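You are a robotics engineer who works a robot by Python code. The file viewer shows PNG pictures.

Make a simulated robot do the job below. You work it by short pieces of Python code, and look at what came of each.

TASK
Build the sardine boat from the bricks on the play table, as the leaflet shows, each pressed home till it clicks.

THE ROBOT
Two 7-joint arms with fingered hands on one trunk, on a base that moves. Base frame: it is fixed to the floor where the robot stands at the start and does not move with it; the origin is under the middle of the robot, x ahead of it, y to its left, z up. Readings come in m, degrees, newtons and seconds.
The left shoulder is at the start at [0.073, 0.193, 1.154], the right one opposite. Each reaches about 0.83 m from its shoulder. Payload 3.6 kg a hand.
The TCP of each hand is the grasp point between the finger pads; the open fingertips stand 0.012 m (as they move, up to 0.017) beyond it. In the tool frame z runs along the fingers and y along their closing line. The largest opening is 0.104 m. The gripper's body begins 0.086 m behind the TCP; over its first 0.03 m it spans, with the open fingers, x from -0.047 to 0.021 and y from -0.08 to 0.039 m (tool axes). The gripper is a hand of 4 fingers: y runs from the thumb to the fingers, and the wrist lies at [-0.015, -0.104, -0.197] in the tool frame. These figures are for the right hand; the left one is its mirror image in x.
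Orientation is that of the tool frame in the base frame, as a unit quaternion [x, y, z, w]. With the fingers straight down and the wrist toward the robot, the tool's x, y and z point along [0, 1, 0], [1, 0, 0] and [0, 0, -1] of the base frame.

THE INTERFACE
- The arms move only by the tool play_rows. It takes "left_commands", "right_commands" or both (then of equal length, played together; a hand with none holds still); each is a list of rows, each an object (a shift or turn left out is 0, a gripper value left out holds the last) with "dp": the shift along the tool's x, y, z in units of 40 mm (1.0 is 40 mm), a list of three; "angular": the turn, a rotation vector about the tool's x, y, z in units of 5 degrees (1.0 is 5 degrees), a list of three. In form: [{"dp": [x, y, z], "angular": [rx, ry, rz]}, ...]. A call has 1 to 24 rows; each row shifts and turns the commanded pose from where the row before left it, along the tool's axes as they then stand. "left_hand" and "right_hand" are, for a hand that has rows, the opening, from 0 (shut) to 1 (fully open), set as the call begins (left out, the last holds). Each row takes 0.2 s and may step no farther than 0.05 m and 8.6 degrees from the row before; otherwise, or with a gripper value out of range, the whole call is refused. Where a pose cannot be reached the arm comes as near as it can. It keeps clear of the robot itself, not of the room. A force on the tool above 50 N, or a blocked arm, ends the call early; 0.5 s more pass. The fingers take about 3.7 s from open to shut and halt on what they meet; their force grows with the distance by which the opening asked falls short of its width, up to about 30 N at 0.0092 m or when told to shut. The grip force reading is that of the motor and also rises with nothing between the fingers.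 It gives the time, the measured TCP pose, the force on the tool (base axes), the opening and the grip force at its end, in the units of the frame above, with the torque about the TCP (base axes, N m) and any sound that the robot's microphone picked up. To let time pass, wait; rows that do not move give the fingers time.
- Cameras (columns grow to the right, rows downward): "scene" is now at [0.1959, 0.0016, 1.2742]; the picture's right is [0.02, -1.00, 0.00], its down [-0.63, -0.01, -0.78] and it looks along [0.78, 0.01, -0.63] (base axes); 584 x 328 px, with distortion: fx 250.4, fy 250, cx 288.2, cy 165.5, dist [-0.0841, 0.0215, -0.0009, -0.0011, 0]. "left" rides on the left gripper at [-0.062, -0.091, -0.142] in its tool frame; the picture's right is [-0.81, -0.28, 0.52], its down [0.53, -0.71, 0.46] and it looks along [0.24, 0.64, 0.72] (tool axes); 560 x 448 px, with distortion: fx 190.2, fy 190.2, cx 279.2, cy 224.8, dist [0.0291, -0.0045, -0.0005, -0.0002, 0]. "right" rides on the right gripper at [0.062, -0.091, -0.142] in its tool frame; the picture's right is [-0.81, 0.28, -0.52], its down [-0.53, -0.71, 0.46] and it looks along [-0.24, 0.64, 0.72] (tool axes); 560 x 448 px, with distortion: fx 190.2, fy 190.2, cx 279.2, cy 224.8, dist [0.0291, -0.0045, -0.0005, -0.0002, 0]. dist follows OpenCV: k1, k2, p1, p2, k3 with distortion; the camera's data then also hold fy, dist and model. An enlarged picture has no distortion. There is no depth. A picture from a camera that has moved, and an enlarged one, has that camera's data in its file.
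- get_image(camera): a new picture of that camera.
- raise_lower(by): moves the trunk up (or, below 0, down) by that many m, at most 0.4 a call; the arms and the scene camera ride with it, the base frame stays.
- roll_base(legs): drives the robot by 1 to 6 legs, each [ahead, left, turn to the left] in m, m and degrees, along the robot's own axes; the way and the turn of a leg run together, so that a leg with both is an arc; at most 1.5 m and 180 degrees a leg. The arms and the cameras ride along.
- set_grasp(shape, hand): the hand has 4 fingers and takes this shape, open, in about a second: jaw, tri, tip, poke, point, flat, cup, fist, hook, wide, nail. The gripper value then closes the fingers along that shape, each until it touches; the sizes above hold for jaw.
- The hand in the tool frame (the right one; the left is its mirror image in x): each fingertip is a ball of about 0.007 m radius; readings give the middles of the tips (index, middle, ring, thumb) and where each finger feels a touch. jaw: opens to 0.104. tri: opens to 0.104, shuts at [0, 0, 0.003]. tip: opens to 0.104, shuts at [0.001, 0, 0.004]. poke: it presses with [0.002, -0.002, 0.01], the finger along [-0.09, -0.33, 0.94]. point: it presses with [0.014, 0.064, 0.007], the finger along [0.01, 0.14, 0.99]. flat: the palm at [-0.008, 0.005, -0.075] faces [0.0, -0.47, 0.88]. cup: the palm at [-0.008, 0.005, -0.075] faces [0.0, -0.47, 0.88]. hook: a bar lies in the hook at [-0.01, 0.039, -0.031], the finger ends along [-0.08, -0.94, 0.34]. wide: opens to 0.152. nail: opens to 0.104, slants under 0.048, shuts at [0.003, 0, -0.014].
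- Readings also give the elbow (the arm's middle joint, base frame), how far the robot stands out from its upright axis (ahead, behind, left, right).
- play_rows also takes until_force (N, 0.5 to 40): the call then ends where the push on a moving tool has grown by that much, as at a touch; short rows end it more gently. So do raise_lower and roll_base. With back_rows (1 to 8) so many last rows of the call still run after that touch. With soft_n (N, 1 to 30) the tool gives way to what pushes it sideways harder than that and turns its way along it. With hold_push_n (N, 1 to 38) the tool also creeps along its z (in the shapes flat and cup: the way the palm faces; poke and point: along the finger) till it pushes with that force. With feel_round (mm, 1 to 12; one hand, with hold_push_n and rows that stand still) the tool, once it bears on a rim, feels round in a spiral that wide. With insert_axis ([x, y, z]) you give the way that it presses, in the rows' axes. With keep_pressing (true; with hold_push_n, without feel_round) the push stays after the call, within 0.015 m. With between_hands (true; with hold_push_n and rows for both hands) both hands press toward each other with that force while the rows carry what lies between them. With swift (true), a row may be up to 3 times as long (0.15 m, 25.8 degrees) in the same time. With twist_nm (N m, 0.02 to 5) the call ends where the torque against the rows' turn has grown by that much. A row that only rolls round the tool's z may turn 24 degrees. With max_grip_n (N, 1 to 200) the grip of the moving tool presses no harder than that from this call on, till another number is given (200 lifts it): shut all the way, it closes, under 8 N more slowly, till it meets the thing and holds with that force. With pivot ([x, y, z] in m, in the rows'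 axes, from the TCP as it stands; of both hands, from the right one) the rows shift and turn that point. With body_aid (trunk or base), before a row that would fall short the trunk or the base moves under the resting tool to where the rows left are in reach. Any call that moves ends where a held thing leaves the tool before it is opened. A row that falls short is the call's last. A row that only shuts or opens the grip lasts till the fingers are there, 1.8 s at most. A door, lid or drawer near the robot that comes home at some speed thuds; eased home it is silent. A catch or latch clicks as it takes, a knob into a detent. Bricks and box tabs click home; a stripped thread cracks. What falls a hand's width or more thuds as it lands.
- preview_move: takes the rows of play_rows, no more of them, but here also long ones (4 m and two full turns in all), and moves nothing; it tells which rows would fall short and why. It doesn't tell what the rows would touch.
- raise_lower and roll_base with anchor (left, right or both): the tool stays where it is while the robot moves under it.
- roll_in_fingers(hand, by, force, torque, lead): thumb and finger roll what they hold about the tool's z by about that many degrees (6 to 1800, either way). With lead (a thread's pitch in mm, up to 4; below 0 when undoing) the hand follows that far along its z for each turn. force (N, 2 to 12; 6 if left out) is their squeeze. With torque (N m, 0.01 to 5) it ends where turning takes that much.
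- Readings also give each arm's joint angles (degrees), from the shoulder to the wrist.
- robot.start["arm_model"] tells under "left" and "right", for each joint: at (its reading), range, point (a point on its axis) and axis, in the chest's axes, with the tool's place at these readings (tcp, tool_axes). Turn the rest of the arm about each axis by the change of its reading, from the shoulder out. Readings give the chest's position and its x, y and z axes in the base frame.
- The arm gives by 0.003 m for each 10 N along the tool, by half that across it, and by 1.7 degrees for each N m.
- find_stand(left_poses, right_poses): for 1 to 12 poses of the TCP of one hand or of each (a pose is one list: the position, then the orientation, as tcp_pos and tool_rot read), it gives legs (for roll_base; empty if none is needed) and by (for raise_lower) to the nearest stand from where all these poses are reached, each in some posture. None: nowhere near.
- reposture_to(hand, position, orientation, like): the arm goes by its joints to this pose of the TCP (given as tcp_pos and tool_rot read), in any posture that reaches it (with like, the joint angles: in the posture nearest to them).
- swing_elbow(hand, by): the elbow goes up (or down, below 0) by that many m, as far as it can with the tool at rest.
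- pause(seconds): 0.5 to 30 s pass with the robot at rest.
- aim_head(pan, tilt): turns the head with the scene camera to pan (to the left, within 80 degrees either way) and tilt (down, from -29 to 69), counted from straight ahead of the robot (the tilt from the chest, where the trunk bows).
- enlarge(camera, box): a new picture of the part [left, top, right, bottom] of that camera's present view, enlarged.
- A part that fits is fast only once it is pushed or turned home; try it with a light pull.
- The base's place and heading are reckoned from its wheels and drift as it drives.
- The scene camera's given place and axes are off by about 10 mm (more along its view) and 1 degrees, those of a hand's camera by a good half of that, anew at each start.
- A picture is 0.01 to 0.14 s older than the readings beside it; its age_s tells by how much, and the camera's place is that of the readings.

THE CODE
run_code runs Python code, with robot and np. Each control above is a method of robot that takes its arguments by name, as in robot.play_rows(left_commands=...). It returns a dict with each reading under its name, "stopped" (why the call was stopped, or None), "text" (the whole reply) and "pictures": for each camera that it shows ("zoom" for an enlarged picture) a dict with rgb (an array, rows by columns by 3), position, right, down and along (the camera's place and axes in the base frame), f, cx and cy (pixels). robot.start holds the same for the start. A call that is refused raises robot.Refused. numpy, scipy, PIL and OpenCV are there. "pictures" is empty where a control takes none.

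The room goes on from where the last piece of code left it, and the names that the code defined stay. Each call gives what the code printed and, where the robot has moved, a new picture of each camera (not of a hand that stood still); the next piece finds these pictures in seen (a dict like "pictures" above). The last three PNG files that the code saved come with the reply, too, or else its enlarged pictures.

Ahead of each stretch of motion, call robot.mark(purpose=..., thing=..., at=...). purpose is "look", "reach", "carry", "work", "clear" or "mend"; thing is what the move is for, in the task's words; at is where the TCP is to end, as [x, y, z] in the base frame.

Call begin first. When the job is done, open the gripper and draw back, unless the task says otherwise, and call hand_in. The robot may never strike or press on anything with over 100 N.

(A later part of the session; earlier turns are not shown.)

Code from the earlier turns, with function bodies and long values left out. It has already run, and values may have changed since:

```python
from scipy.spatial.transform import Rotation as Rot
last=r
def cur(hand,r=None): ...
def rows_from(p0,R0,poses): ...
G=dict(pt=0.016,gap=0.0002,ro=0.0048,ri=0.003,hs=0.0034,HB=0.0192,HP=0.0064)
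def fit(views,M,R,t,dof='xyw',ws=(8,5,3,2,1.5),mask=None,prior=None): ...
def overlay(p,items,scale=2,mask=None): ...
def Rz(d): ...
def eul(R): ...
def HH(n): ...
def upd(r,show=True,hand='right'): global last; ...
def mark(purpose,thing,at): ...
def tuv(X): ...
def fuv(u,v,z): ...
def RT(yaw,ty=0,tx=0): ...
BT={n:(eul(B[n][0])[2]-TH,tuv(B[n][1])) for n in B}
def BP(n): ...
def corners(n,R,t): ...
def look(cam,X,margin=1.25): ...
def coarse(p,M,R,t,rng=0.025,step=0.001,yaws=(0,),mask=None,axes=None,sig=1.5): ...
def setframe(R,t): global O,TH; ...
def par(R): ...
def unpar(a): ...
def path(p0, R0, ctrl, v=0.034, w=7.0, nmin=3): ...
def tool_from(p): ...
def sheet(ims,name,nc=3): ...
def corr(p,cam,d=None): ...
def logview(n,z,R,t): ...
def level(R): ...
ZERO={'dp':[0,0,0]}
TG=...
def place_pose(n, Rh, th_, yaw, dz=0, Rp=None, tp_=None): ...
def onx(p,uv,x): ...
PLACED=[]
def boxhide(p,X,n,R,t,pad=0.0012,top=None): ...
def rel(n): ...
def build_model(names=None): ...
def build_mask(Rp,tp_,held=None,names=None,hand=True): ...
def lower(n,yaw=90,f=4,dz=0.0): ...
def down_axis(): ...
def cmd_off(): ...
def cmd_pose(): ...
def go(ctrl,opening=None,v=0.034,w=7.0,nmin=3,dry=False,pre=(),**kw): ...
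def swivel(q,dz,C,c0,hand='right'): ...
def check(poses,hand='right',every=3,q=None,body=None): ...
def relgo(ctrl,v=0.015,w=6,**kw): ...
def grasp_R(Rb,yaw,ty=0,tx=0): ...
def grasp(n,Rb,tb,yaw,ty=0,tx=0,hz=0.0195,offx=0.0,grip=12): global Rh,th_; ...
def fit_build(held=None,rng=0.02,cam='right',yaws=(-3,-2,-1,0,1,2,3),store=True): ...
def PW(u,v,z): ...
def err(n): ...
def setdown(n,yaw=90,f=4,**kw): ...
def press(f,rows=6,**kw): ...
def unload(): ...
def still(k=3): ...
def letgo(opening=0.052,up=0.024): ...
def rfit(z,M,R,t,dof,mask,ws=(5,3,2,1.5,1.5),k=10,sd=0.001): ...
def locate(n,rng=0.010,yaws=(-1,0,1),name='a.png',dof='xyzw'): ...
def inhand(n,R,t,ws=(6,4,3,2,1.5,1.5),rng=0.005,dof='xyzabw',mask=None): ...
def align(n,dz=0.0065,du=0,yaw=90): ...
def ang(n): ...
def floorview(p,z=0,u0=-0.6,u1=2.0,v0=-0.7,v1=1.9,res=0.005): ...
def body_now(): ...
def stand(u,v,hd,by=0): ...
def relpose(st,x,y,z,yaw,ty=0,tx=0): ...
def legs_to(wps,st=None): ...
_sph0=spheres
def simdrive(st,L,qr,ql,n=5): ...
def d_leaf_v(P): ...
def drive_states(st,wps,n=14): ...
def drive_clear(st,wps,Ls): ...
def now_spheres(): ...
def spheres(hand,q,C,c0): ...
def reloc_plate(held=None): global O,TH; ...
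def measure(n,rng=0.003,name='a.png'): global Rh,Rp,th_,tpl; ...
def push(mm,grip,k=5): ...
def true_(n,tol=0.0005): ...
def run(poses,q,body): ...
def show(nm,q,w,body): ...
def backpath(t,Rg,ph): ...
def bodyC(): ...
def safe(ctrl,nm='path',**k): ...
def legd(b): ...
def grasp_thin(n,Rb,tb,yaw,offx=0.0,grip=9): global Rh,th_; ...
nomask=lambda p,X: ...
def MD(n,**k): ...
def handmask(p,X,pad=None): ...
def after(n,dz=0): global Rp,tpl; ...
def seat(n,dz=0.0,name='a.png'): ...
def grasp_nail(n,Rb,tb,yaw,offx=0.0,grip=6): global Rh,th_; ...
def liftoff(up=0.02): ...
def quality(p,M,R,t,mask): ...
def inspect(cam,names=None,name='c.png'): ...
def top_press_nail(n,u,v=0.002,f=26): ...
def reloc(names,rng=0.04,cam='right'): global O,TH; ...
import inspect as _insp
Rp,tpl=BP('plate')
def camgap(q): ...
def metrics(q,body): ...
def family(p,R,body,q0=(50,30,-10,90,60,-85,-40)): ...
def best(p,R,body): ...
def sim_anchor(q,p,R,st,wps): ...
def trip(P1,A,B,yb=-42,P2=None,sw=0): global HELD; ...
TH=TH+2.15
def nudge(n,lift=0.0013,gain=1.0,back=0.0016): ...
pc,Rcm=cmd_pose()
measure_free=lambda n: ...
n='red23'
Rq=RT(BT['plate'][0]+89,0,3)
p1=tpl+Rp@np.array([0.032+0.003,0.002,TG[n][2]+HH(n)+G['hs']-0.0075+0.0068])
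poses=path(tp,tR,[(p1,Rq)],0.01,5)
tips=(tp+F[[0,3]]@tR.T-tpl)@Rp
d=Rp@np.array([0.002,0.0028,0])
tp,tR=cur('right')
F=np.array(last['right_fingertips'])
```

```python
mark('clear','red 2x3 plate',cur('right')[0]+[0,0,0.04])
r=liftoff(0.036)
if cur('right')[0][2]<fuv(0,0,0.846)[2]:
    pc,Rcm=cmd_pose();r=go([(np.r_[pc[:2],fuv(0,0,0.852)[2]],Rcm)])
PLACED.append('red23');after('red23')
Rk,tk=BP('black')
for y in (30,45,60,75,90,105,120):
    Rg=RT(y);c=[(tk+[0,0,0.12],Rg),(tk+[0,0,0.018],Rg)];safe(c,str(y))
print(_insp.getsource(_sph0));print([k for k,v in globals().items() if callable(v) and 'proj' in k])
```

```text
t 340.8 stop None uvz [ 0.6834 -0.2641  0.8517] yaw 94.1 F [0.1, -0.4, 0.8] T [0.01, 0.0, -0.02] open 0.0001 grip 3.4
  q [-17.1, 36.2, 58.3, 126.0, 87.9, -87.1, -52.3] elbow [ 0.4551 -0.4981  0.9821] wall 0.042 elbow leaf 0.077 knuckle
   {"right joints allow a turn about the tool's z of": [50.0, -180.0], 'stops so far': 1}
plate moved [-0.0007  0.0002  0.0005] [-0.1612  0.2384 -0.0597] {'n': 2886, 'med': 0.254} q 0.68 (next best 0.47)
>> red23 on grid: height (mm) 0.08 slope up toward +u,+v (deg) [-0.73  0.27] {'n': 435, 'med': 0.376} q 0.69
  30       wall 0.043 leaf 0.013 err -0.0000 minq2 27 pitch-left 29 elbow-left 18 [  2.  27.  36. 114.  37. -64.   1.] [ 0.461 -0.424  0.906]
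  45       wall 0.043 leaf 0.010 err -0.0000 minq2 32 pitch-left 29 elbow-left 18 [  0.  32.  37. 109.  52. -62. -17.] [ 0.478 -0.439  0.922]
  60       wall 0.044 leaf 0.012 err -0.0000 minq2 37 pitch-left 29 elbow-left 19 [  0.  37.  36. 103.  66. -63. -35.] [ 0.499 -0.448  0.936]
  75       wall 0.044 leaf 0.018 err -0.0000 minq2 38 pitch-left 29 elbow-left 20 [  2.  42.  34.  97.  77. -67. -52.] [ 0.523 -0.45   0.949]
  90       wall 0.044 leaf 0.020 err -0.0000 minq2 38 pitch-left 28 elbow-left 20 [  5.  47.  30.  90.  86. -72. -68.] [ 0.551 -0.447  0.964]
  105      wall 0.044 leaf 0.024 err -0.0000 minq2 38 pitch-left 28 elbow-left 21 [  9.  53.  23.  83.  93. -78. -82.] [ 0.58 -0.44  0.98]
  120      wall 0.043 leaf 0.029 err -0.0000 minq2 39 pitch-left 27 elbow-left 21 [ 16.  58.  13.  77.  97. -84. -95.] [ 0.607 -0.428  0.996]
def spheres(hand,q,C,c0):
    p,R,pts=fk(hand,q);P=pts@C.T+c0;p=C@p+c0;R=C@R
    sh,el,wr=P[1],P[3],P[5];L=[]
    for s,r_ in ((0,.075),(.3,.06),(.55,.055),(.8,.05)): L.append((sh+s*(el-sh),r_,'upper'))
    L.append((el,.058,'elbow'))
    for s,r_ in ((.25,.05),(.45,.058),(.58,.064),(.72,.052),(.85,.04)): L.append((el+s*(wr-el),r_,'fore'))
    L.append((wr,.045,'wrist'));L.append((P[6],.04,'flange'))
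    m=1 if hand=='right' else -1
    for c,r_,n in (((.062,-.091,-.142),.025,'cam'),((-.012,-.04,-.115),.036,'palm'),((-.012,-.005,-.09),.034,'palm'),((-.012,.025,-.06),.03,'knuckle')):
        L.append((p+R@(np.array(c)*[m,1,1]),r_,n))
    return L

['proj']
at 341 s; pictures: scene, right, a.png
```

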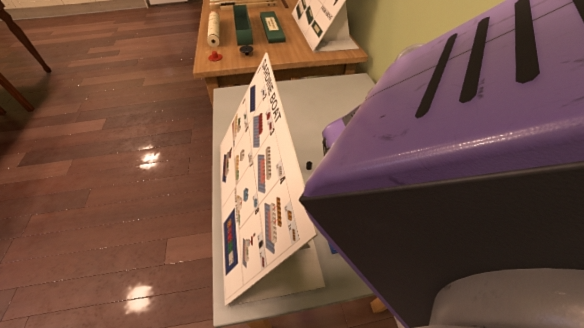

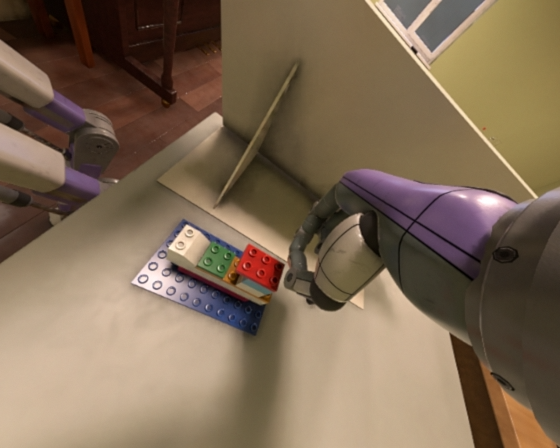

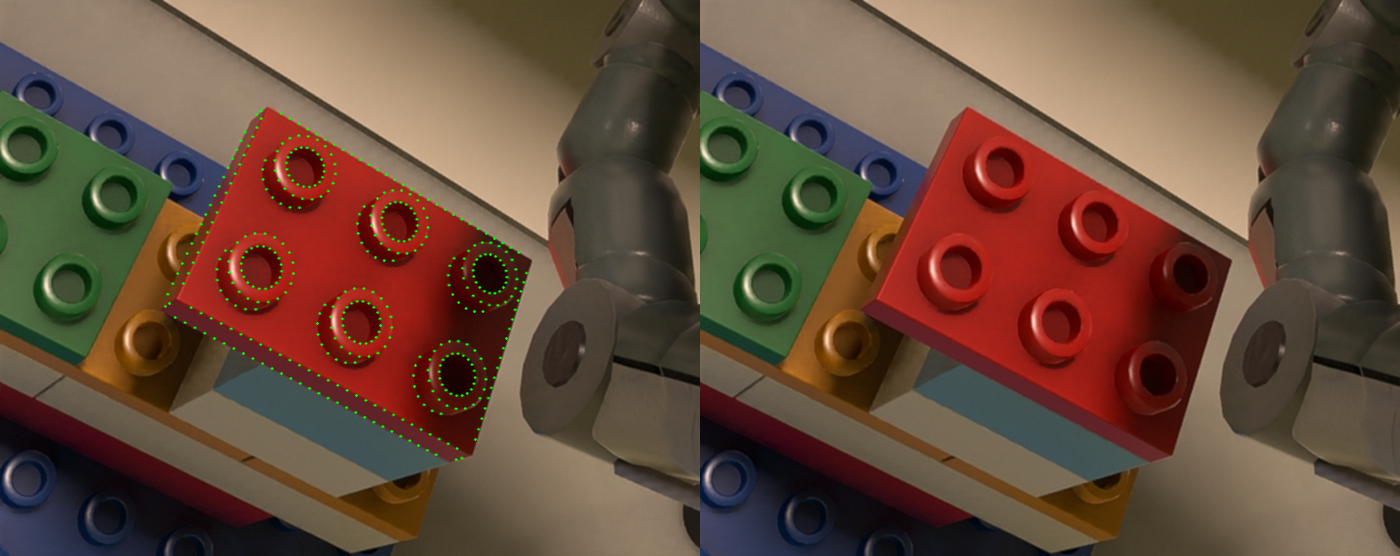

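```python
def round_model(z,R,t):
    M=MD('black');c=(z['position']-t)@R;az=np.arctan2(c[1],c[0]);D=np.hypot(*c[:2]);L=[];nn=[np.cos(az),np.sin(az),0]
    for rad,z0,z1,k,tag in ((0.008-G['gap'],0.001,G['HB']-0.001,16,2),(G['ro'],G['HB']+0.001,G['HB']+G['hs']-0.001,3,5)):
        for s in (1,-1):
            a=az+s*np.arccos(min(1,rad/D))
            for h in np.linspace(z0,z1,k): L.append(np.r_[rad*np.cos(a),rad*np.sin(a),h,0,0,1,nn,nn,tag])
    return np.vstack([M,L])
def fit_round(R,t,dof='xyz',rng=0.004,mask=None,name='a.png'):
    mask=mask or handmask
    z=look('right',corners('black',R,t),2.2);M=round_model(z,R,t)
    if rng: R,t,s=coarse(z,M,R,t,rng=rng,step=0.0005,mask=mask)
    R,t,i=rfit(z,M,R,t,dof,mask)
    if name: sheet([overlay(z,[(M,R,t)],1.25,mask),overlay(z,[],1.25)],name)
    return R,t,i,z
Rk,tk=BP('black');Rg=RT(104);ph=tk+[0,0,0.05]
mark('reach','black round piece',tk+[0,0,0.018])
r=upd(robot.set_grasp(shape='tri',hand='right'))
tp,tR=cur('right');ctrl=[(fuv(0.785,-0.245,0.855),Rg),(ph,Rg)]
if not r['stopped'] and safe(ctrl):
    r=go(ctrl,opening=0.034,v=0.02);print(r['right_fingertips'])
    Rk,tk,i,z=fit_round(Rk,tk,rng=0.008);print(tuv(tk),i)
```

```text
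t 341.7 stop None uvz [ 0.6834 -0.2641  0.8514] yaw 94.1 F [-0.6, -0.3, -0.2] T [0.0, -0.01, 0.0] open 0.0929 grip 0.1
  q [-17.1, 36.2, 58.2, 125.9, 87.9, -87.0, -52.3] elbow [ 0.4551 -0.4981  0.9821] wall 0.042 elbow leaf 0.077 knuckle
   {'stops so far': 1}
  path     wall 0.043 leaf 0.029 err -0.0000 minq2 39 pitch-left 28 elbow-left 21 [  6.  55.  28.  88.  94. -80. -77.] [ 0.579 -0.45   0.991]
t 344.5 stop None uvz [ 0.7997 -0.2272  0.7737] yaw 107.1 F [0.2, 0.7, -1.1] T [0.02, -0.02, 0.01] open 0.0338 grip 0.0
  q [6.5, 54.3, 28.1, 88.0, 93.2, -80.2, -77.0] elbow [ 0.5781 -0.4478  0.9892] wall 0.091 elbow leaf 0.029 knuckle
   {"right joints allow a turn about the tool's z of": [320.0, -120.0], 'stops so far': 1}
[[0.0079, 0.0237, 0.004], [-0.0091, 0.024, 0.0042], [-0.0251, -0.0072, -0.055], [0.0, -0.0252, 0.003]]
[ 0.8012 -0.2311  0.7229] {'n': 109, 'med': 0.256, 'q': 0.7}
at 344 s; pictures: scene, right, a.png
```

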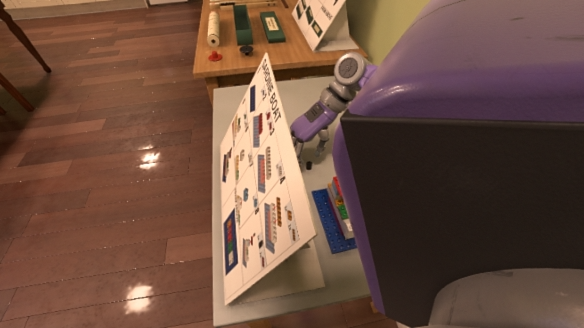

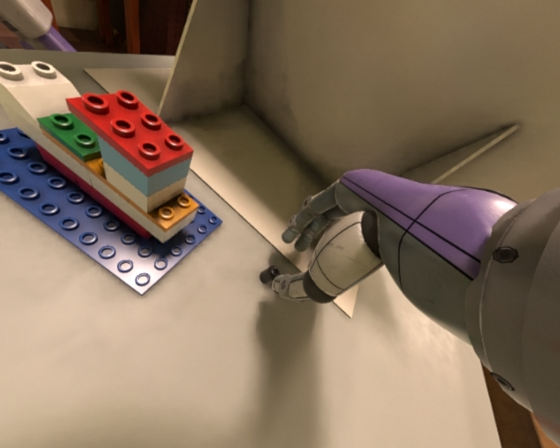

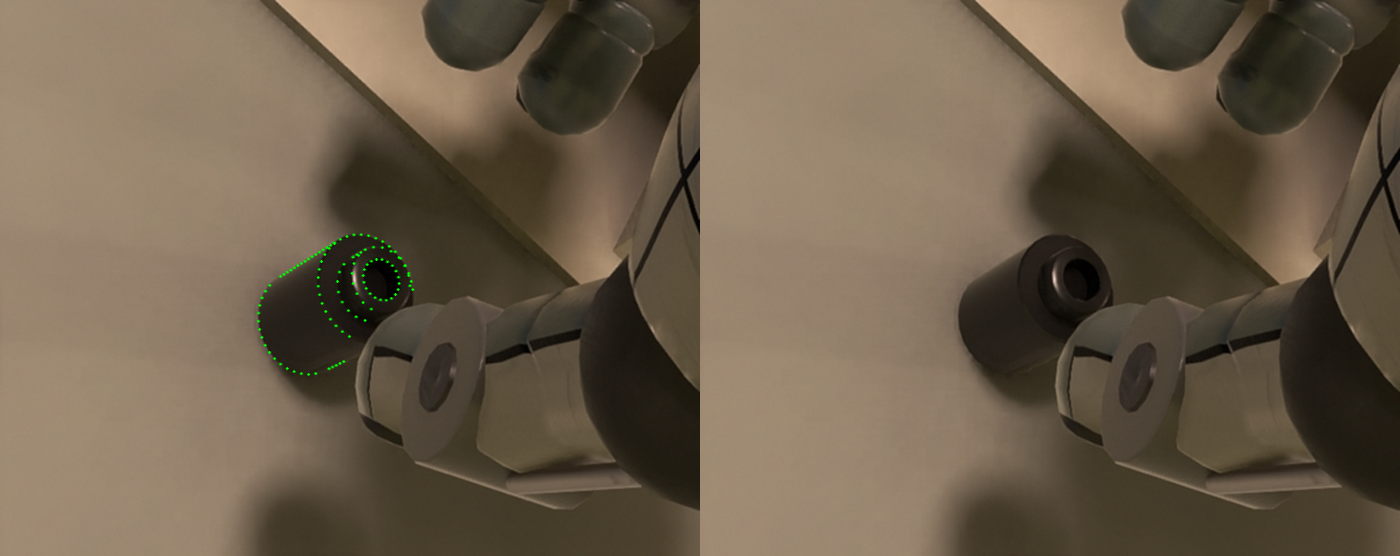

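```python
Rk=Rz(TH);Rg=RT(104);want=np.array([-0.0003,0.001,0.0172]);pg=tk-Rg@want
r=relgo([(pg+[0,0,0.015],Rg),(pg,Rg)])
if not r['stopped']:
    Rk,tk,i,z=fit_round(Rk,tk,name='b.png');tp,tR=cur('right');d=tk-tR@want-tp;print(i,'in hand',tR.T@(tk-tp),'left',d)
    if i['q']>0.5 and np.abs(d).max()<0.005:
        rows=[ZERO] if np.abs(d).max()<0.0009 else rows_from(tp,tR,[(tp+d,tR)])+[ZERO]*6
        r=upd(robot.play_rows(right_commands=rows,right_hand=0,max_grip_n=9));print(r['right_fingertips'])
        Rk,tk,i,z=fit_round(Rk,tk,'xyzab');tp,tR=cur('right');Rh=tR.T@Rk;th_=tR.T@(tk-tp);print(i,'in hand',th_,eul(Rk))
```

```text
t 345.6 stop None uvz [ 0.8034 -0.2335  0.7403] yaw 107.0 F [0.1, -0.6, 1.1] T [0.02, 0.02, 0.01] open 0.0338 grip 0.1
  q [8.7, 52.3, 24.8, 82.9, 92.1, -78.1, -82.4] elbow [ 0.5761 -0.4414  0.9771] wall 0.099 elbow leaf 0.026 knuckle
   {"right joints allow a turn about the tool's z of": [320.0, -120.0], 'stops so far': 1}
{'n': 137, 'med': 0.435, 'q': 0.59} in hand [0.0004 0.0022 0.0192] left [-0.0013  0.0005 -0.002 ]
t 347.5 stop None uvz [ 0.8014 -0.2328  0.7393] yaw 107.0 F [-0.7, -0.3, 0.3] T [0.01, 0.0, -0.01] open 0.0093 grip 8.5
  q [8.6, 52.1, 24.7, 83.0, 92.0, -77.9, -82.5] elbow [ 0.5771 -0.4426  0.9759] wall 0.099 elbow leaf 0.026 knuckle
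   {'left_mean force': [-0.11, -0.09, 0.07], 'right_mean force': [-0.04, -0.05, 0.32], 'right_touch': [[0.0063, 0.0069, 0.0034], [-0.0049, 0.0068, 0.0044], None, [0.0, -0.0059, 0.0027]], "right joints allow a turn about the tool's z of": [320.0, -120.0], 'stops so far': 1}
[[0.0091, 0.0114, 0.0036], [-0.0074, 0.0113, 0.0036], [-0.0248, -0.0067, -0.0614], [-0.0007, -0.0122, 0.003]]
{'n': 52, 'med': 0.276, 'q': 0.7} in hand [-0.0007  0.0039  0.0182] [-2.725   1.6414 25.7226]
at 347 s; pictures: scene, right, b.png, a.png
```

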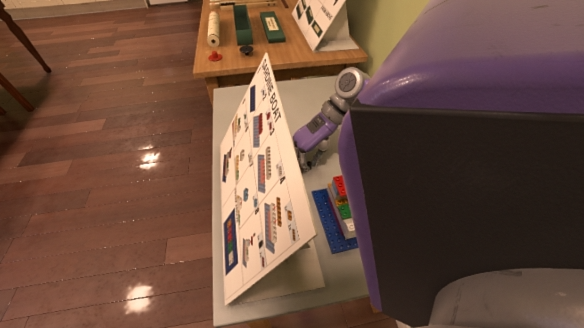

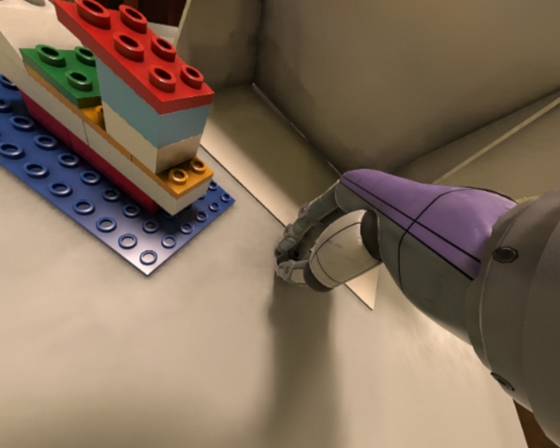

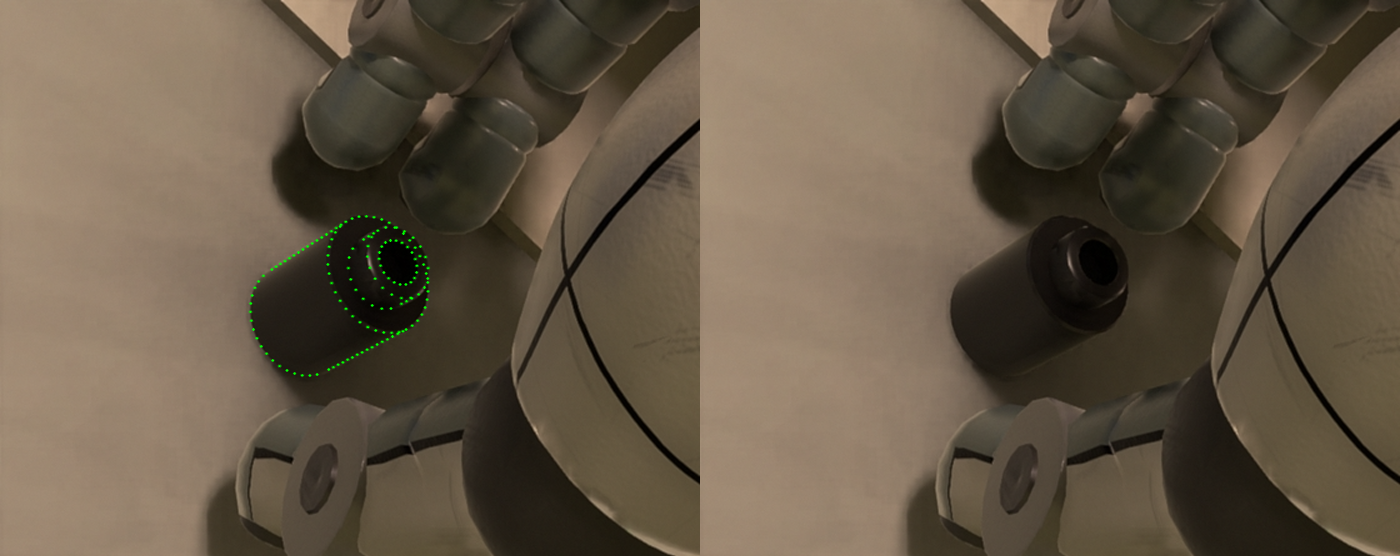

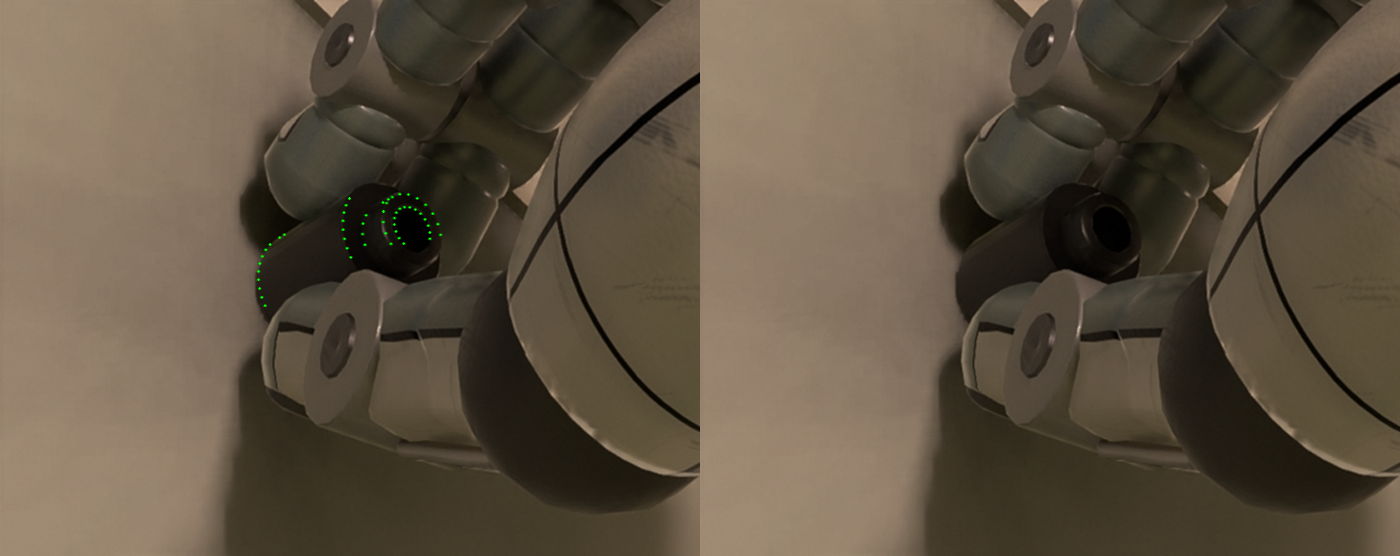

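```python
def thumbmask(p,X):
    tp,tR=cur('right');F=np.array(last['right_fingertips'])[3];ok=np.ones(len(X),bool)
    d=X-p['position'];d/=np.linalg.norm(d,axis=1,keepdims=True)
    for o,rad in (([0,0,0],.0078),([0,-.001,-.005],.0078),([0.001,-.002,-.011],.0088),([0,-.004,-.017],.0085),([0,-.008,-.026],.0085)):
        c=tp+tR@(F+o)-p['position'];ok&=np.linalg.norm(c-(d@c)[:,None]*d,axis=1)>rad
    return ok
def black_inhand(yc=0.0013,name='a.png'):
    global Rh,th_
    tp,tR=cur('right');R,t=tR@Rh,tp+tR@th_
    z=look('right',corners('black',R,t),2.0)
    def prior(R1,t1):
        a=tR.T@R1[:,2];b=tR.T@(t1-tp);c=b+a*(0.0034-b[2])/a[2];return np.full(40,(c[1]-yc)*500)
    d=t-z['position'];a=tR.T@R[:,2];c=th_+a*(0.0034-th_[2])/a[2];t=t+d*(yc-c[1])/(tR.T@d)[1]
    M=round_model(z,R,t);R,t,i=fit([z],M,R,t,'xyzab',ws=(4,3,2,2,1.5),mask=thumbmask,prior=prior)
    Rh=tR.T@R;th_=tR.T@(t-tp);a=Rh[:,2];print('black in hand',th_,'axis tilt (tool x,y deg)',np.degrees(a[:2]),'at tips',th_+a*(0.0034-th_[2])/a[2],i)
    if name: im=(255*(np.asarray(z['rgb'])/255.)**0.55).astype(np.uint8);zz=dict(z,rgb=im);sheet([overlay(zz,[(M,R,t)],1.25,thumbmask),overlay(zz,[],1.25)],name)
    return z
z=black_inhand();z=black_inhand()
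def black_pose(yaw,dz,Rp,tpl):
    R0=RT(yaw);a=R0@Rh[:,2];n=Rp[:,2];v=np.cross(a,n);Rt=Rot.from_rotvec(v).as_matrix()@R0
    return tpl+Rp@(np.array(TG['black'])+[0,0,dz])-Rt@th_,Rt
HELD=[(th_,0.012)];pc,Rcm=cmd_pose()
for y in (104,118):
    pe,Rt=black_pose(y,0.012,*BP('plate'));ctrl=[(fuv(0.79,-0.24,0.86),Rcm),(pe+[0,0,0.02],Rt),(pe,Rt)];safe(ctrl)
    q,w=run(path(*cur('right'),ctrl),last['right_joint angles'],bodyC());print(camgap(q))
for p,R in path(pc,Rcm,ctrl): print(tuv(p+R@th_).round(3))
```

```text
black in hand [0.0013 0.0008 0.0145] axis tilt (tool x,y deg) [-3.3659  3.1974] at tips [0.0007 0.0014 0.0034] {'n': 142, 'med': 0.211}
black in hand [0.0013 0.0008 0.0144] axis tilt (tool x,y deg) [-2.7127  2.7899] at tips [0.0008 0.0013 0.0034] {'n': 144, 'med': 0.184}
  path     wall 0.044 leaf 0.030 err -0.0000 minq2 37 pitch-left 25 elbow-left 25 [-15.  37.  57. 119.  96. -89. -69.] [ 0.464 -0.495  0.979]
(np.float64(0.05240572907530397), np.float64(-0.08006611424567465))
  path     wall 0.046 leaf 0.030 err -0.0000 minq2 43 pitch-left 20 elbow-left 29 [-14.  43.  54. 115.  99. -95. -80.] [ 0.493 -0.494  0.988]
(np.float64(0.04683613148604413), np.float64(-0.08344777645837505))
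[ 0.799 -0.233  0.737]
[ 0.795 -0.235  0.763]
[ 0.787 -0.238  0.796]
[ 0.773 -0.242  0.825]
[ 0.749 -0.248  0.846]
[ 0.717 -0.255  0.849]
[ 0.692 -0.261  0.843]
[ 0.686 -0.262  0.832]
at 347 s; pictures: scene, a.png
```

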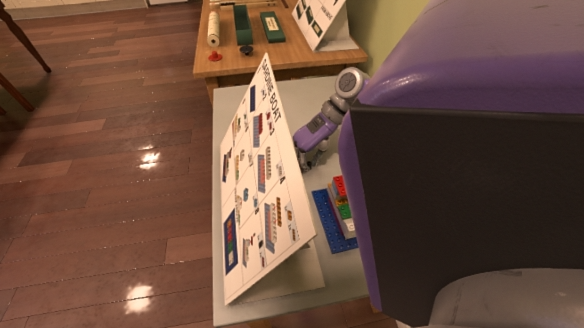

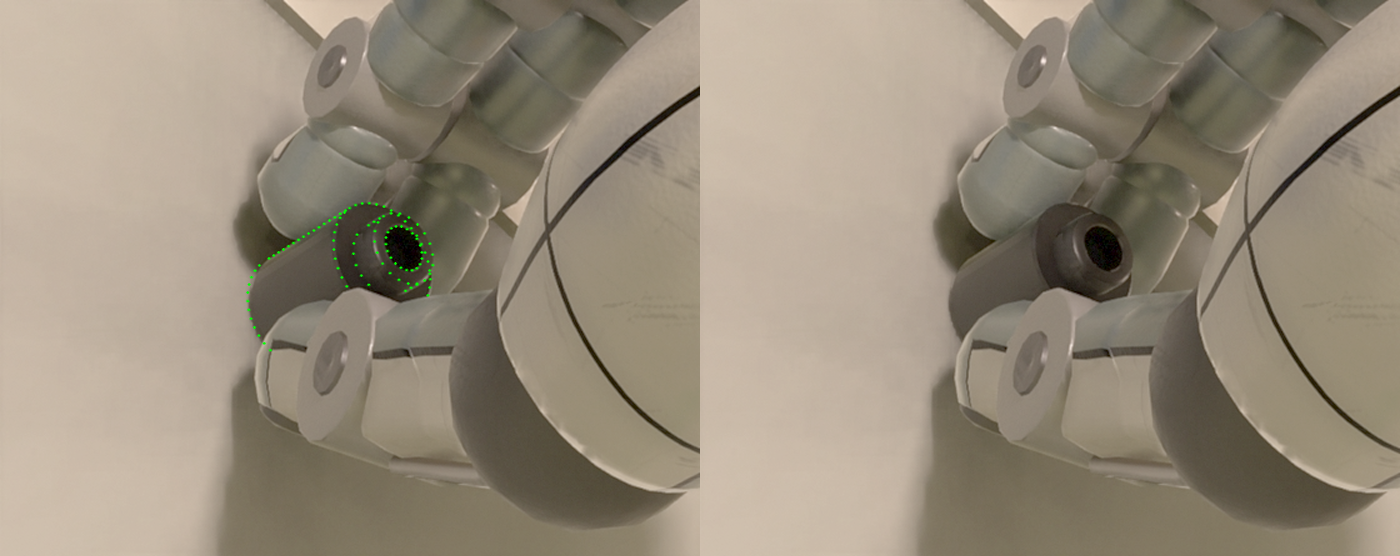

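```python
YB=108
def measure_black(yc=0.0016,name='a.png'):
    global Rp,tpl
    tp,tR=cur('right');Rp,tpl,z2=fit_build(('black',tR@Rh,tp+tR@th_))
    z=black_inhand(yc,None);held=('black',tR@Rh,tp+tR@th_)
    R0,t0=rel('red23');R0=Rp@R0;t0=tpl+Rp@t0;z3=look('right',corners('red23',R0,t0),1.5)
    mk=lambda p,X:handmask(p,X)&~boxhide(p,X,*held)
    R1,t1,i=fit([z3],MD('red23'),R0,t0,'xyz',ws=(3,2,1.5,1.5),mask=mk);print('red plate off the grid (mm)',1000*Rp.T@(t1-t0),i)
    print('>> black minus its place (mm)',1000*(Rp.T@(held[2]-tpl)-TG['black']),'lean toward u,v',np.degrees(Rp.T@held[1][:,2])[:2])
    g=lambda z:dict(z,rgb=(255*(np.asarray(z['rgb'])/255.)**0.6).astype(np.uint8))
    sheet([overlay(g(z),[(round_model(z,*held[1:]),*held[1:])],1.25,thumbmask),overlay(g(z3),[(MD('red23'),R0,t0)],1.25,mk)],name)
pc,Rcm=cmd_pose();pe,Rt=black_pose(YB,0.012,*BP('plate'));ctrl=[(fuv(0.79,-0.24,0.86),Rcm),(pe+[0,0,0.02],Rt),(pe,Rt)]
if safe(ctrl):
    mark('carry','black round piece',pe-[0,0,0.012])
    r=go(ctrl,pre=[(pc+[0,0,0.008],Rcm)])
    if not r['stopped']: measure_black()
```

```text
path     wall 0.045 leaf 0.030 err -0.0000 minq2 39 pitch-left 23 elbow-left 26 [-15.  39.  56. 118.  97. -91. -72.] [ 0.473 -0.495  0.981]
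t 349.7 stop None uvz [ 0.6879 -0.2639  0.8475] yaw 111.2 F [-0.3, -1.3, 0.7] T [-0.04, -0.01, -0.01] open 0.0093 grip 9.1
  q [-14.1, 38.2, 56.7, 118.0, 96.8, -92.1, -72.5] elbow [ 0.4712 -0.4914  0.9781] wall 0.047 elbow leaf 0.081 knuckle
   {'right_touch': [[0.006, 0.0069, 0.004], [-0.0045, 0.0076, 0.0035], None, [0.0006, -0.0054, 0.0028]], "right joints allow a turn about the tool's z of": [70.0, -150.0], 'stops so far': 1}
plate moved [ 0.001  -0.0005 -0.0009] [-0.2534  0.2244  0.0425] {'n': 2961, 'med': 0.252} q 0.75 (next best 0.47)
black in hand [0.0005 0.0015 0.0145] axis tilt (tool x,y deg) [-0.6552  1.313 ] at tips [0.0004 0.0017 0.0034] {'n': 148, 'med': 0.249}
red plate off the grid (mm) [ 0.1276 -0.1405  0.1738] {'n': 371, 'med': 0.256}
>> black minus its place (mm) [ 0.4328  0.536  14.2581] lean toward u,v [-1.7382 -2.5371]
at 350 s; pictures: scene, right, a.png
```

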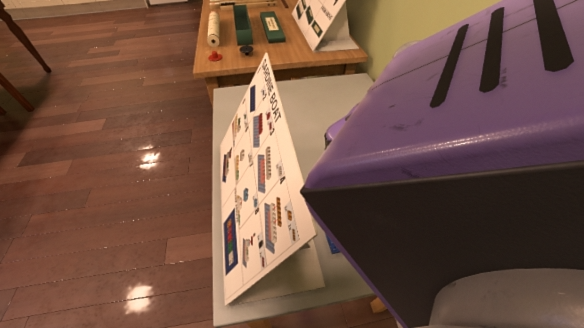

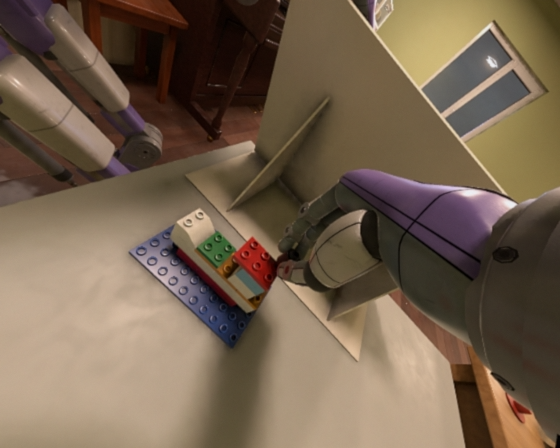

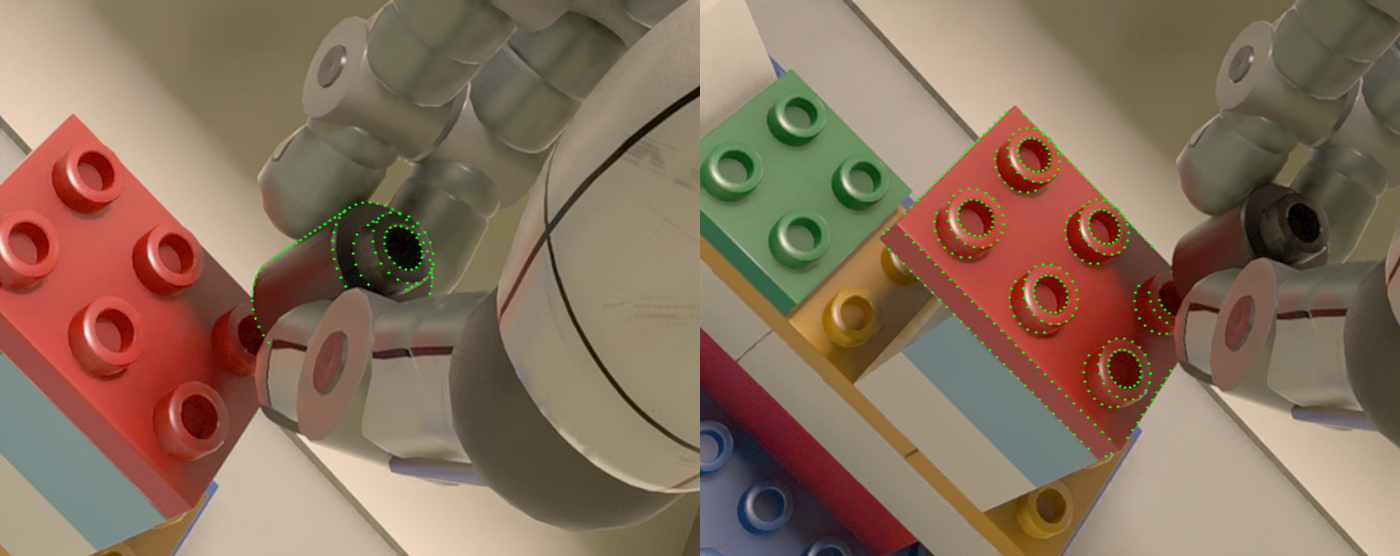

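```python
pe,Rt=black_pose(YB,0.0068,Rp,tpl);tp,tR=cur('right')
r=upd(robot.play_rows(right_commands=rows_from(tp,tR,path(tp,tR,[(pe,Rt)],0.01,3,2))));measure_black()
```

```text
t 350.6 stop None uvz [ 0.6851 -0.2627  0.8395] yaw 111.0 F [0.1, 0.2, 0.0] T [0.01, -0.02, -0.01] open 0.0093 grip 8.8
  q [-14.2, 39.9, 54.3, 117.5, 95.1, -92.0, -70.4] elbow [ 0.4798 -0.4948  0.9816] wall 0.046 elbow leaf 0.084 knuckle
   {'right_touch': [[0.006, 0.007, 0.004], [-0.0056, 0.007, 0.0045], None, [-0.0004, -0.0061, 0.0031]], "right joints allow a turn about the tool's z of": [70.0, -160.0], 'stops so far': 1}
plate moved [-0.0018  0.0012  0.0003] [-0.3335  0.2679 -0.1337] {'n': 2926, 'med': 0.251} q 0.74 (next best 0.46)
black in hand [0.0006 0.0013 0.0146] axis tilt (tool x,y deg) [-1.1639  1.9103] at tips [0.0004 0.0017 0.0034] {'n': 148, 'med': 0.159}
red plate off the grid (mm) [ 0.1265 -0.057   0.1106] {'n': 328, 'med': 0.256}
>> black minus its place (mm) [-1.2358 -0.3854  5.3653] lean toward u,v [0.3544 0.8957]
at 351 s; pictures: scene, right, a.png
```

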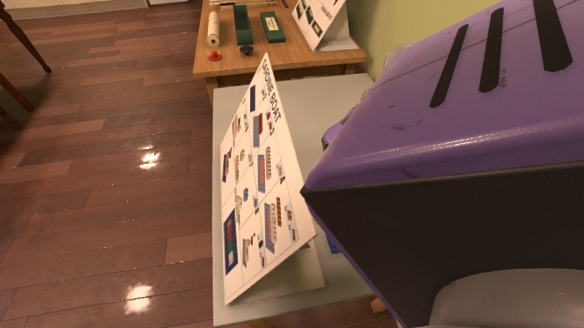

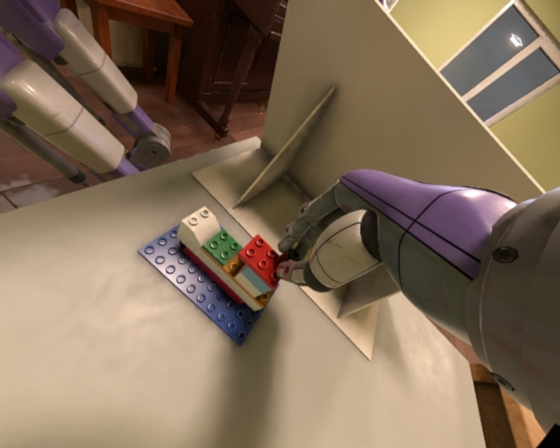

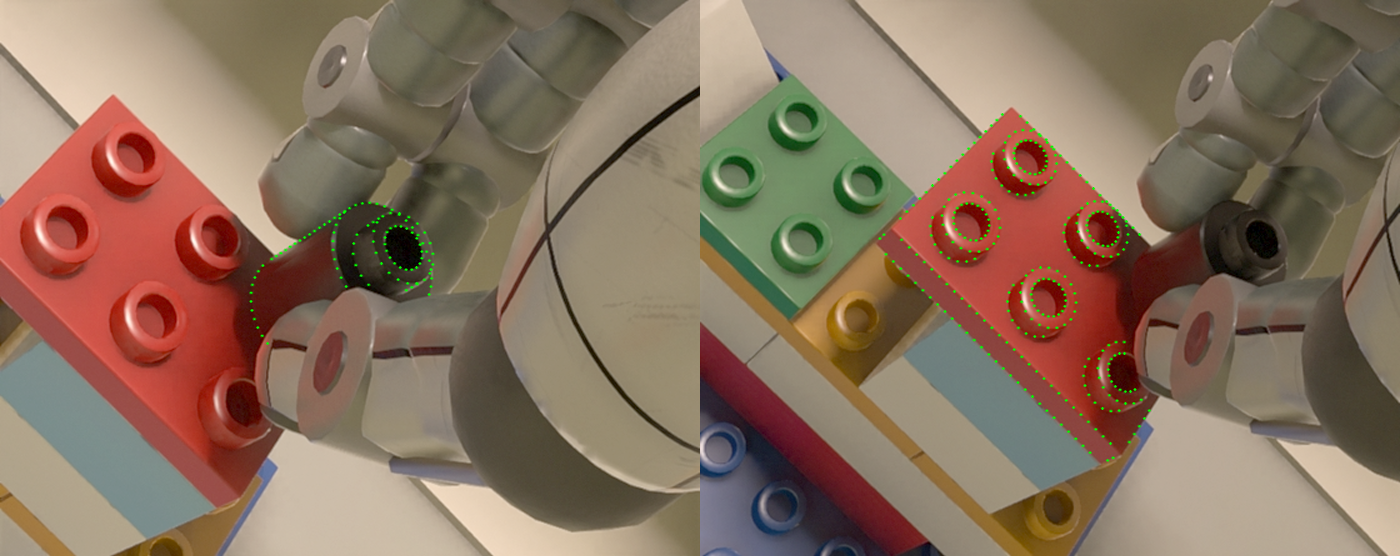

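```python
tp,tR=cur('right');d=Rp@np.array([0.0012,0.0003,0])
r=upd(robot.play_rows(right_commands=rows_from(tp,tR,[(tp+d,tR)]*4),hold_push_n=2,insert_axis=down_axis()));measure_black();print(r['right_fingertips'])
```

```text
t 351.6 stop None uvz [ 0.6875 -0.2627  0.8359] yaw 111.0 F [-0.5, 0.3, -0.1] T [0.0, -0.02, 0.02] open 0.0093 grip 9.2
  q [-13.9, 40.0, 53.9, 117.1, 94.9, -91.7, -70.6] elbow [ 0.4797 -0.4941  0.9804] wall 0.047 elbow leaf 0.084 knuckle
   {'left_mean force': [-0.01, 0.18, -0.06], 'right_mean force': [-0.01, 0.27, -0.13], 'right_touch': [[0.0063, 0.0076, 0.0042], [-0.0052, 0.0068, 0.0044], None, [-0.0005, -0.0062, 0.0028]], "right joints allow a turn about the tool's z of": [80.0, -190.0], 'stops so far': 1}
plate moved [ 0.0013 -0.0006 -0.0018] [-0.2661  0.1491 -0.0215] {'n': 2929, 'med': 0.252} q 0.74 (next best 0.47)
black in hand [0.0006 0.0014 0.0146] axis tilt (tool x,y deg) [-1.0268  1.7813] at tips [0.0004 0.0017 0.0034] {'n': 138, 'med': 0.185}
red plate off the grid (mm) [0.1228 0.0121 0.0524] {'n': 325, 'med': 0.253}
>> black minus its place (mm) [0.2492 0.3738 3.6802] lean toward u,v [0.2615 0.8144]
[[0.0091, 0.0114, 0.0036], [-0.0074, 0.0113, 0.0036], [-0.0256, -0.004, -0.0659], [0.0009, -0.0118, 0.003]]
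at 352 s; pictures: scene, a.png
```

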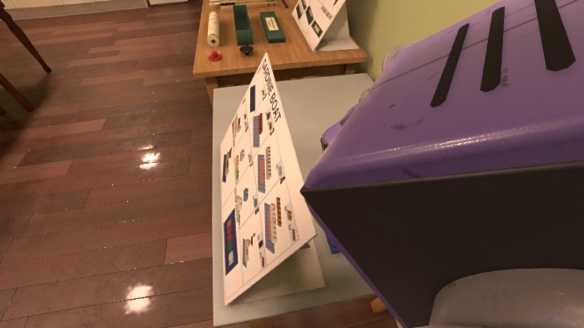

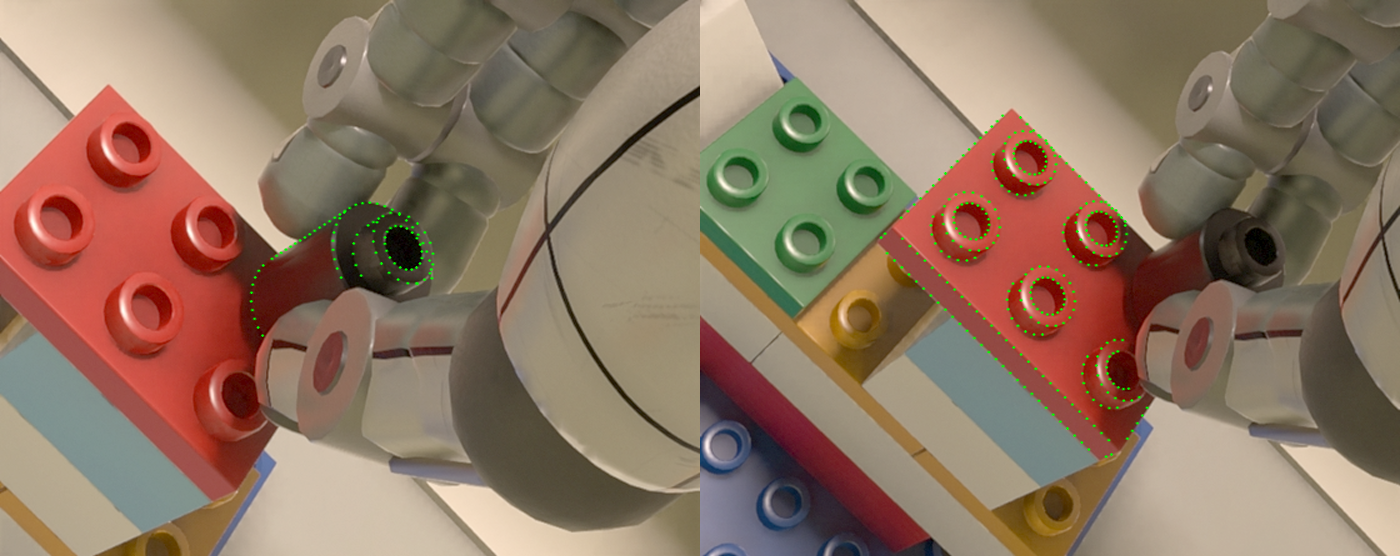

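```python
mark('work','black round piece',cur('right')[0]-[0,0,0.004])
r=press(10,7,max_grip_n=13);measure_black()
```

```text
t 353.2 stop None uvz [ 0.687  -0.2631  0.8332] yaw 111.1 F [-0.1, -2.6, 9.5] T [-0.11, -0.09, 0.03] open 0.0085 grip 12.3
  q [-13.9, 40.0, 53.4, 116.9, 94.5, -91.4, -70.9] elbow [ 0.4815 -0.49    0.9808] wall 0.047 elbow leaf 0.085 knuckle
   {'left_mean force': [0.1, 0.07, 0.1], 'right_mean force': [0.78, -1.43, 7.94], 'right_touch': [[0.006, 0.0072, 0.0047], [-0.0057, 0.006, 0.0033], None, [0.002, -0.0089, 0.0058]], "right joints allow a turn about the tool's z of": [80.0, -190.0], 'stops so far': 1}
[[0.0091, 0.0114, 0.0036], [-0.0095, 0.0091, 0.0027], [-0.0245, -0.0037, -0.0648], [0.001, -0.0103, 0.0016]]
plate moved [-0.0008 -0.0008 -0.0007] [-0.414   0.2956  0.164 ] {'n': 2837, 'med': 0.254} q 0.73 (next best 0.45)
black in hand [0.0007 0.0007 0.0142] axis tilt (tool x,y deg) [-0.9533  4.1835] at tips [0.0006 0.0015 0.0034] {'n': 131, 'med': 0.129}
red plate off the grid (mm) [ 0.1036 -0.0402  0.1011] {'n': 321, 'med': 0.252}
>> black minus its place (mm) [ 0.384  -0.3367  1.2102] lean toward u,v [-0.5745  3.1907]
at 353 s; pictures: scene, a.png
```

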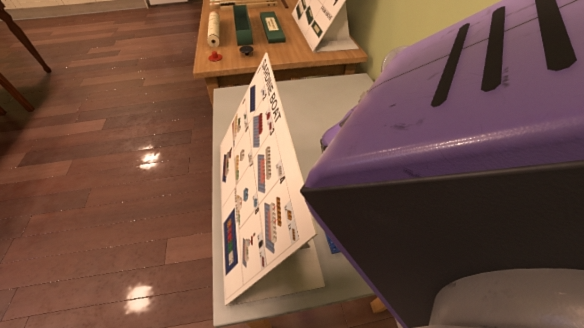

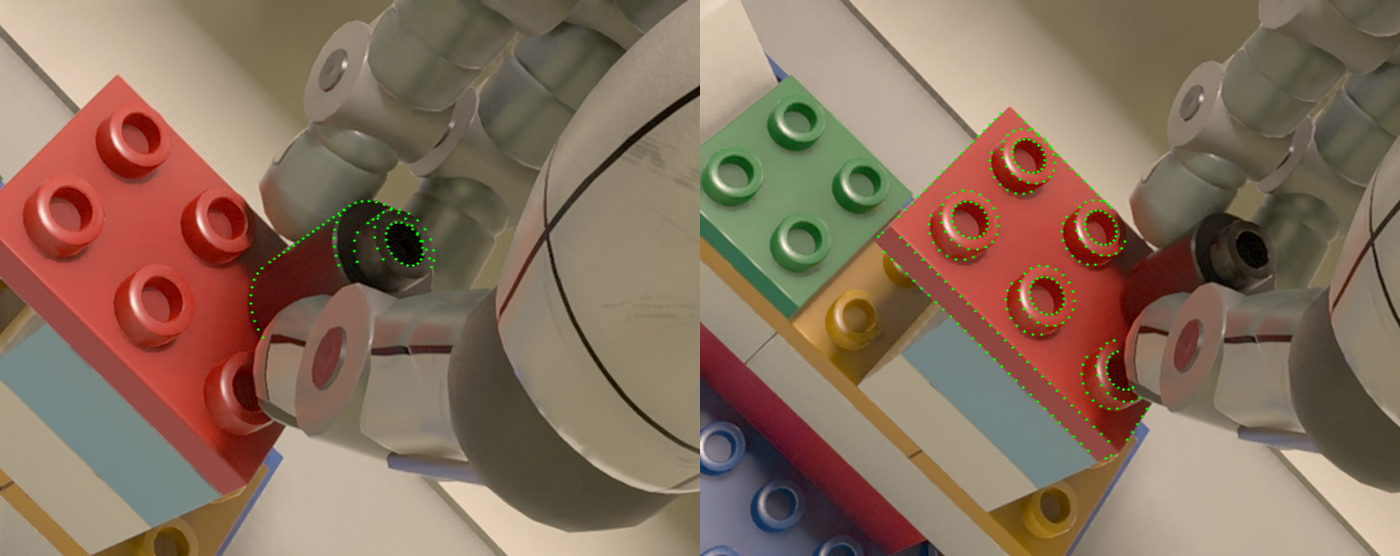

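```python
mark('mend','black round piece',cur('right')[0]+[0,0,0.005])
r=unload();pc,Rcm=cmd_pose()
r=upd(robot.play_rows(right_commands=[ZERO]+rows_from(pc,Rcm,[(pc+[0,0,0.0025],Rcm),(pc+[0,0,0.0042],Rcm)]),right_hand=0.022/0.104));print(r['right_fingertips'])
def black_seat(name='a.png'):
    global Rp,tpl
    R,t=rel('black');Rp,tpl,z2=fit_build(('black',Rp@R,tpl+Rp@t));R0=Rp@R;t0=tpl+Rp@t
    R1,t1,i,z=fit_round(R0,t0+Rp@[0.0001,0,0.0007],'zab',rng=0,mask=lambda p,X:handmask(p,X,0.0005),name=None)
    print('>> black height %.2f'%(1000*Rp[:,2]@(t1-t0)),'lean u,v',np.degrees(Rp.T@R1[:,2])[:2],i)
    g=dict(z,rgb=(255*(np.asarray(z['rgb'])/255.)**0.6).astype(np.uint8))
    sheet([overlay(g,[(round_model(z,R1,t1),R1,t1)],1.25,thumbmask),overlay(g,[],1.25)],name);return R1,t1
Rk,tk=black_seat();tp,tR=cur('right');print('base in tool',tR.T@(tk-tp),'at 15 mm',tR.T@(tk+0.015*Rk[:,2]-tp))
```

```text
t 353.9 stop None uvz [ 0.6861 -0.2619  0.8356] yaw 111.1 F [0.0, -1.5, 3.0] T [-0.07, 0.0, 0.02] open 0.0083 grip 13.1
  q [-13.8, 40.0, 53.4, 117.0, 94.6, -91.4, -70.7] elbow [ 0.4815 -0.49    0.9808] wall 0.047 elbow leaf 0.084 knuckle
   {'right_touch': [[0.0061, 0.007, 0.0042], [-0.0052, 0.0062, 0.0029], None, [0.0007, -0.0074, 0.0038]], "right joints allow a turn about the tool's z of": [80.0, -190.0], 'stops so far': 1}
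t 356.1 stop None uvz [ 0.6856 -0.263   0.8366] yaw 111.1 F [0.5, -1.3, 0.2] T [0.0, 0.01, -0.02] open 0.0224 grip 0.1
  q [-14.0, 39.9, 53.9, 117.4, 94.9, -91.7, -70.5] elbow [ 0.4821 -0.493   0.9775] wall 0.048 elbow leaf 0.082 knuckle
   {"right joints allow a turn about the tool's z of": [70.0, -190.0], 'stops so far': 1}
[[0.0095, 0.0182, 0.0034], [-0.0089, 0.0182, 0.0041], [-0.0257, -0.0076, -0.0561], [-0.0001, -0.019, 0.0032]]
plate moved [-0.0003  0.0009  0.0005] [-0.4013  0.1674  0.2592] {'n': 2899, 'med': 0.251} q 0.73 (next best 0.45)
>> black height 2.92 lean u,v [0.2845 3.5439] {'n': 118, 'med': 0.431, 'q': 0.62}
base in tool [ 0.001  -0.      0.0149] at 15 mm [ 0.0005  0.0011 -0.    ]
at 356 s; pictures: scene, right, a.png
```

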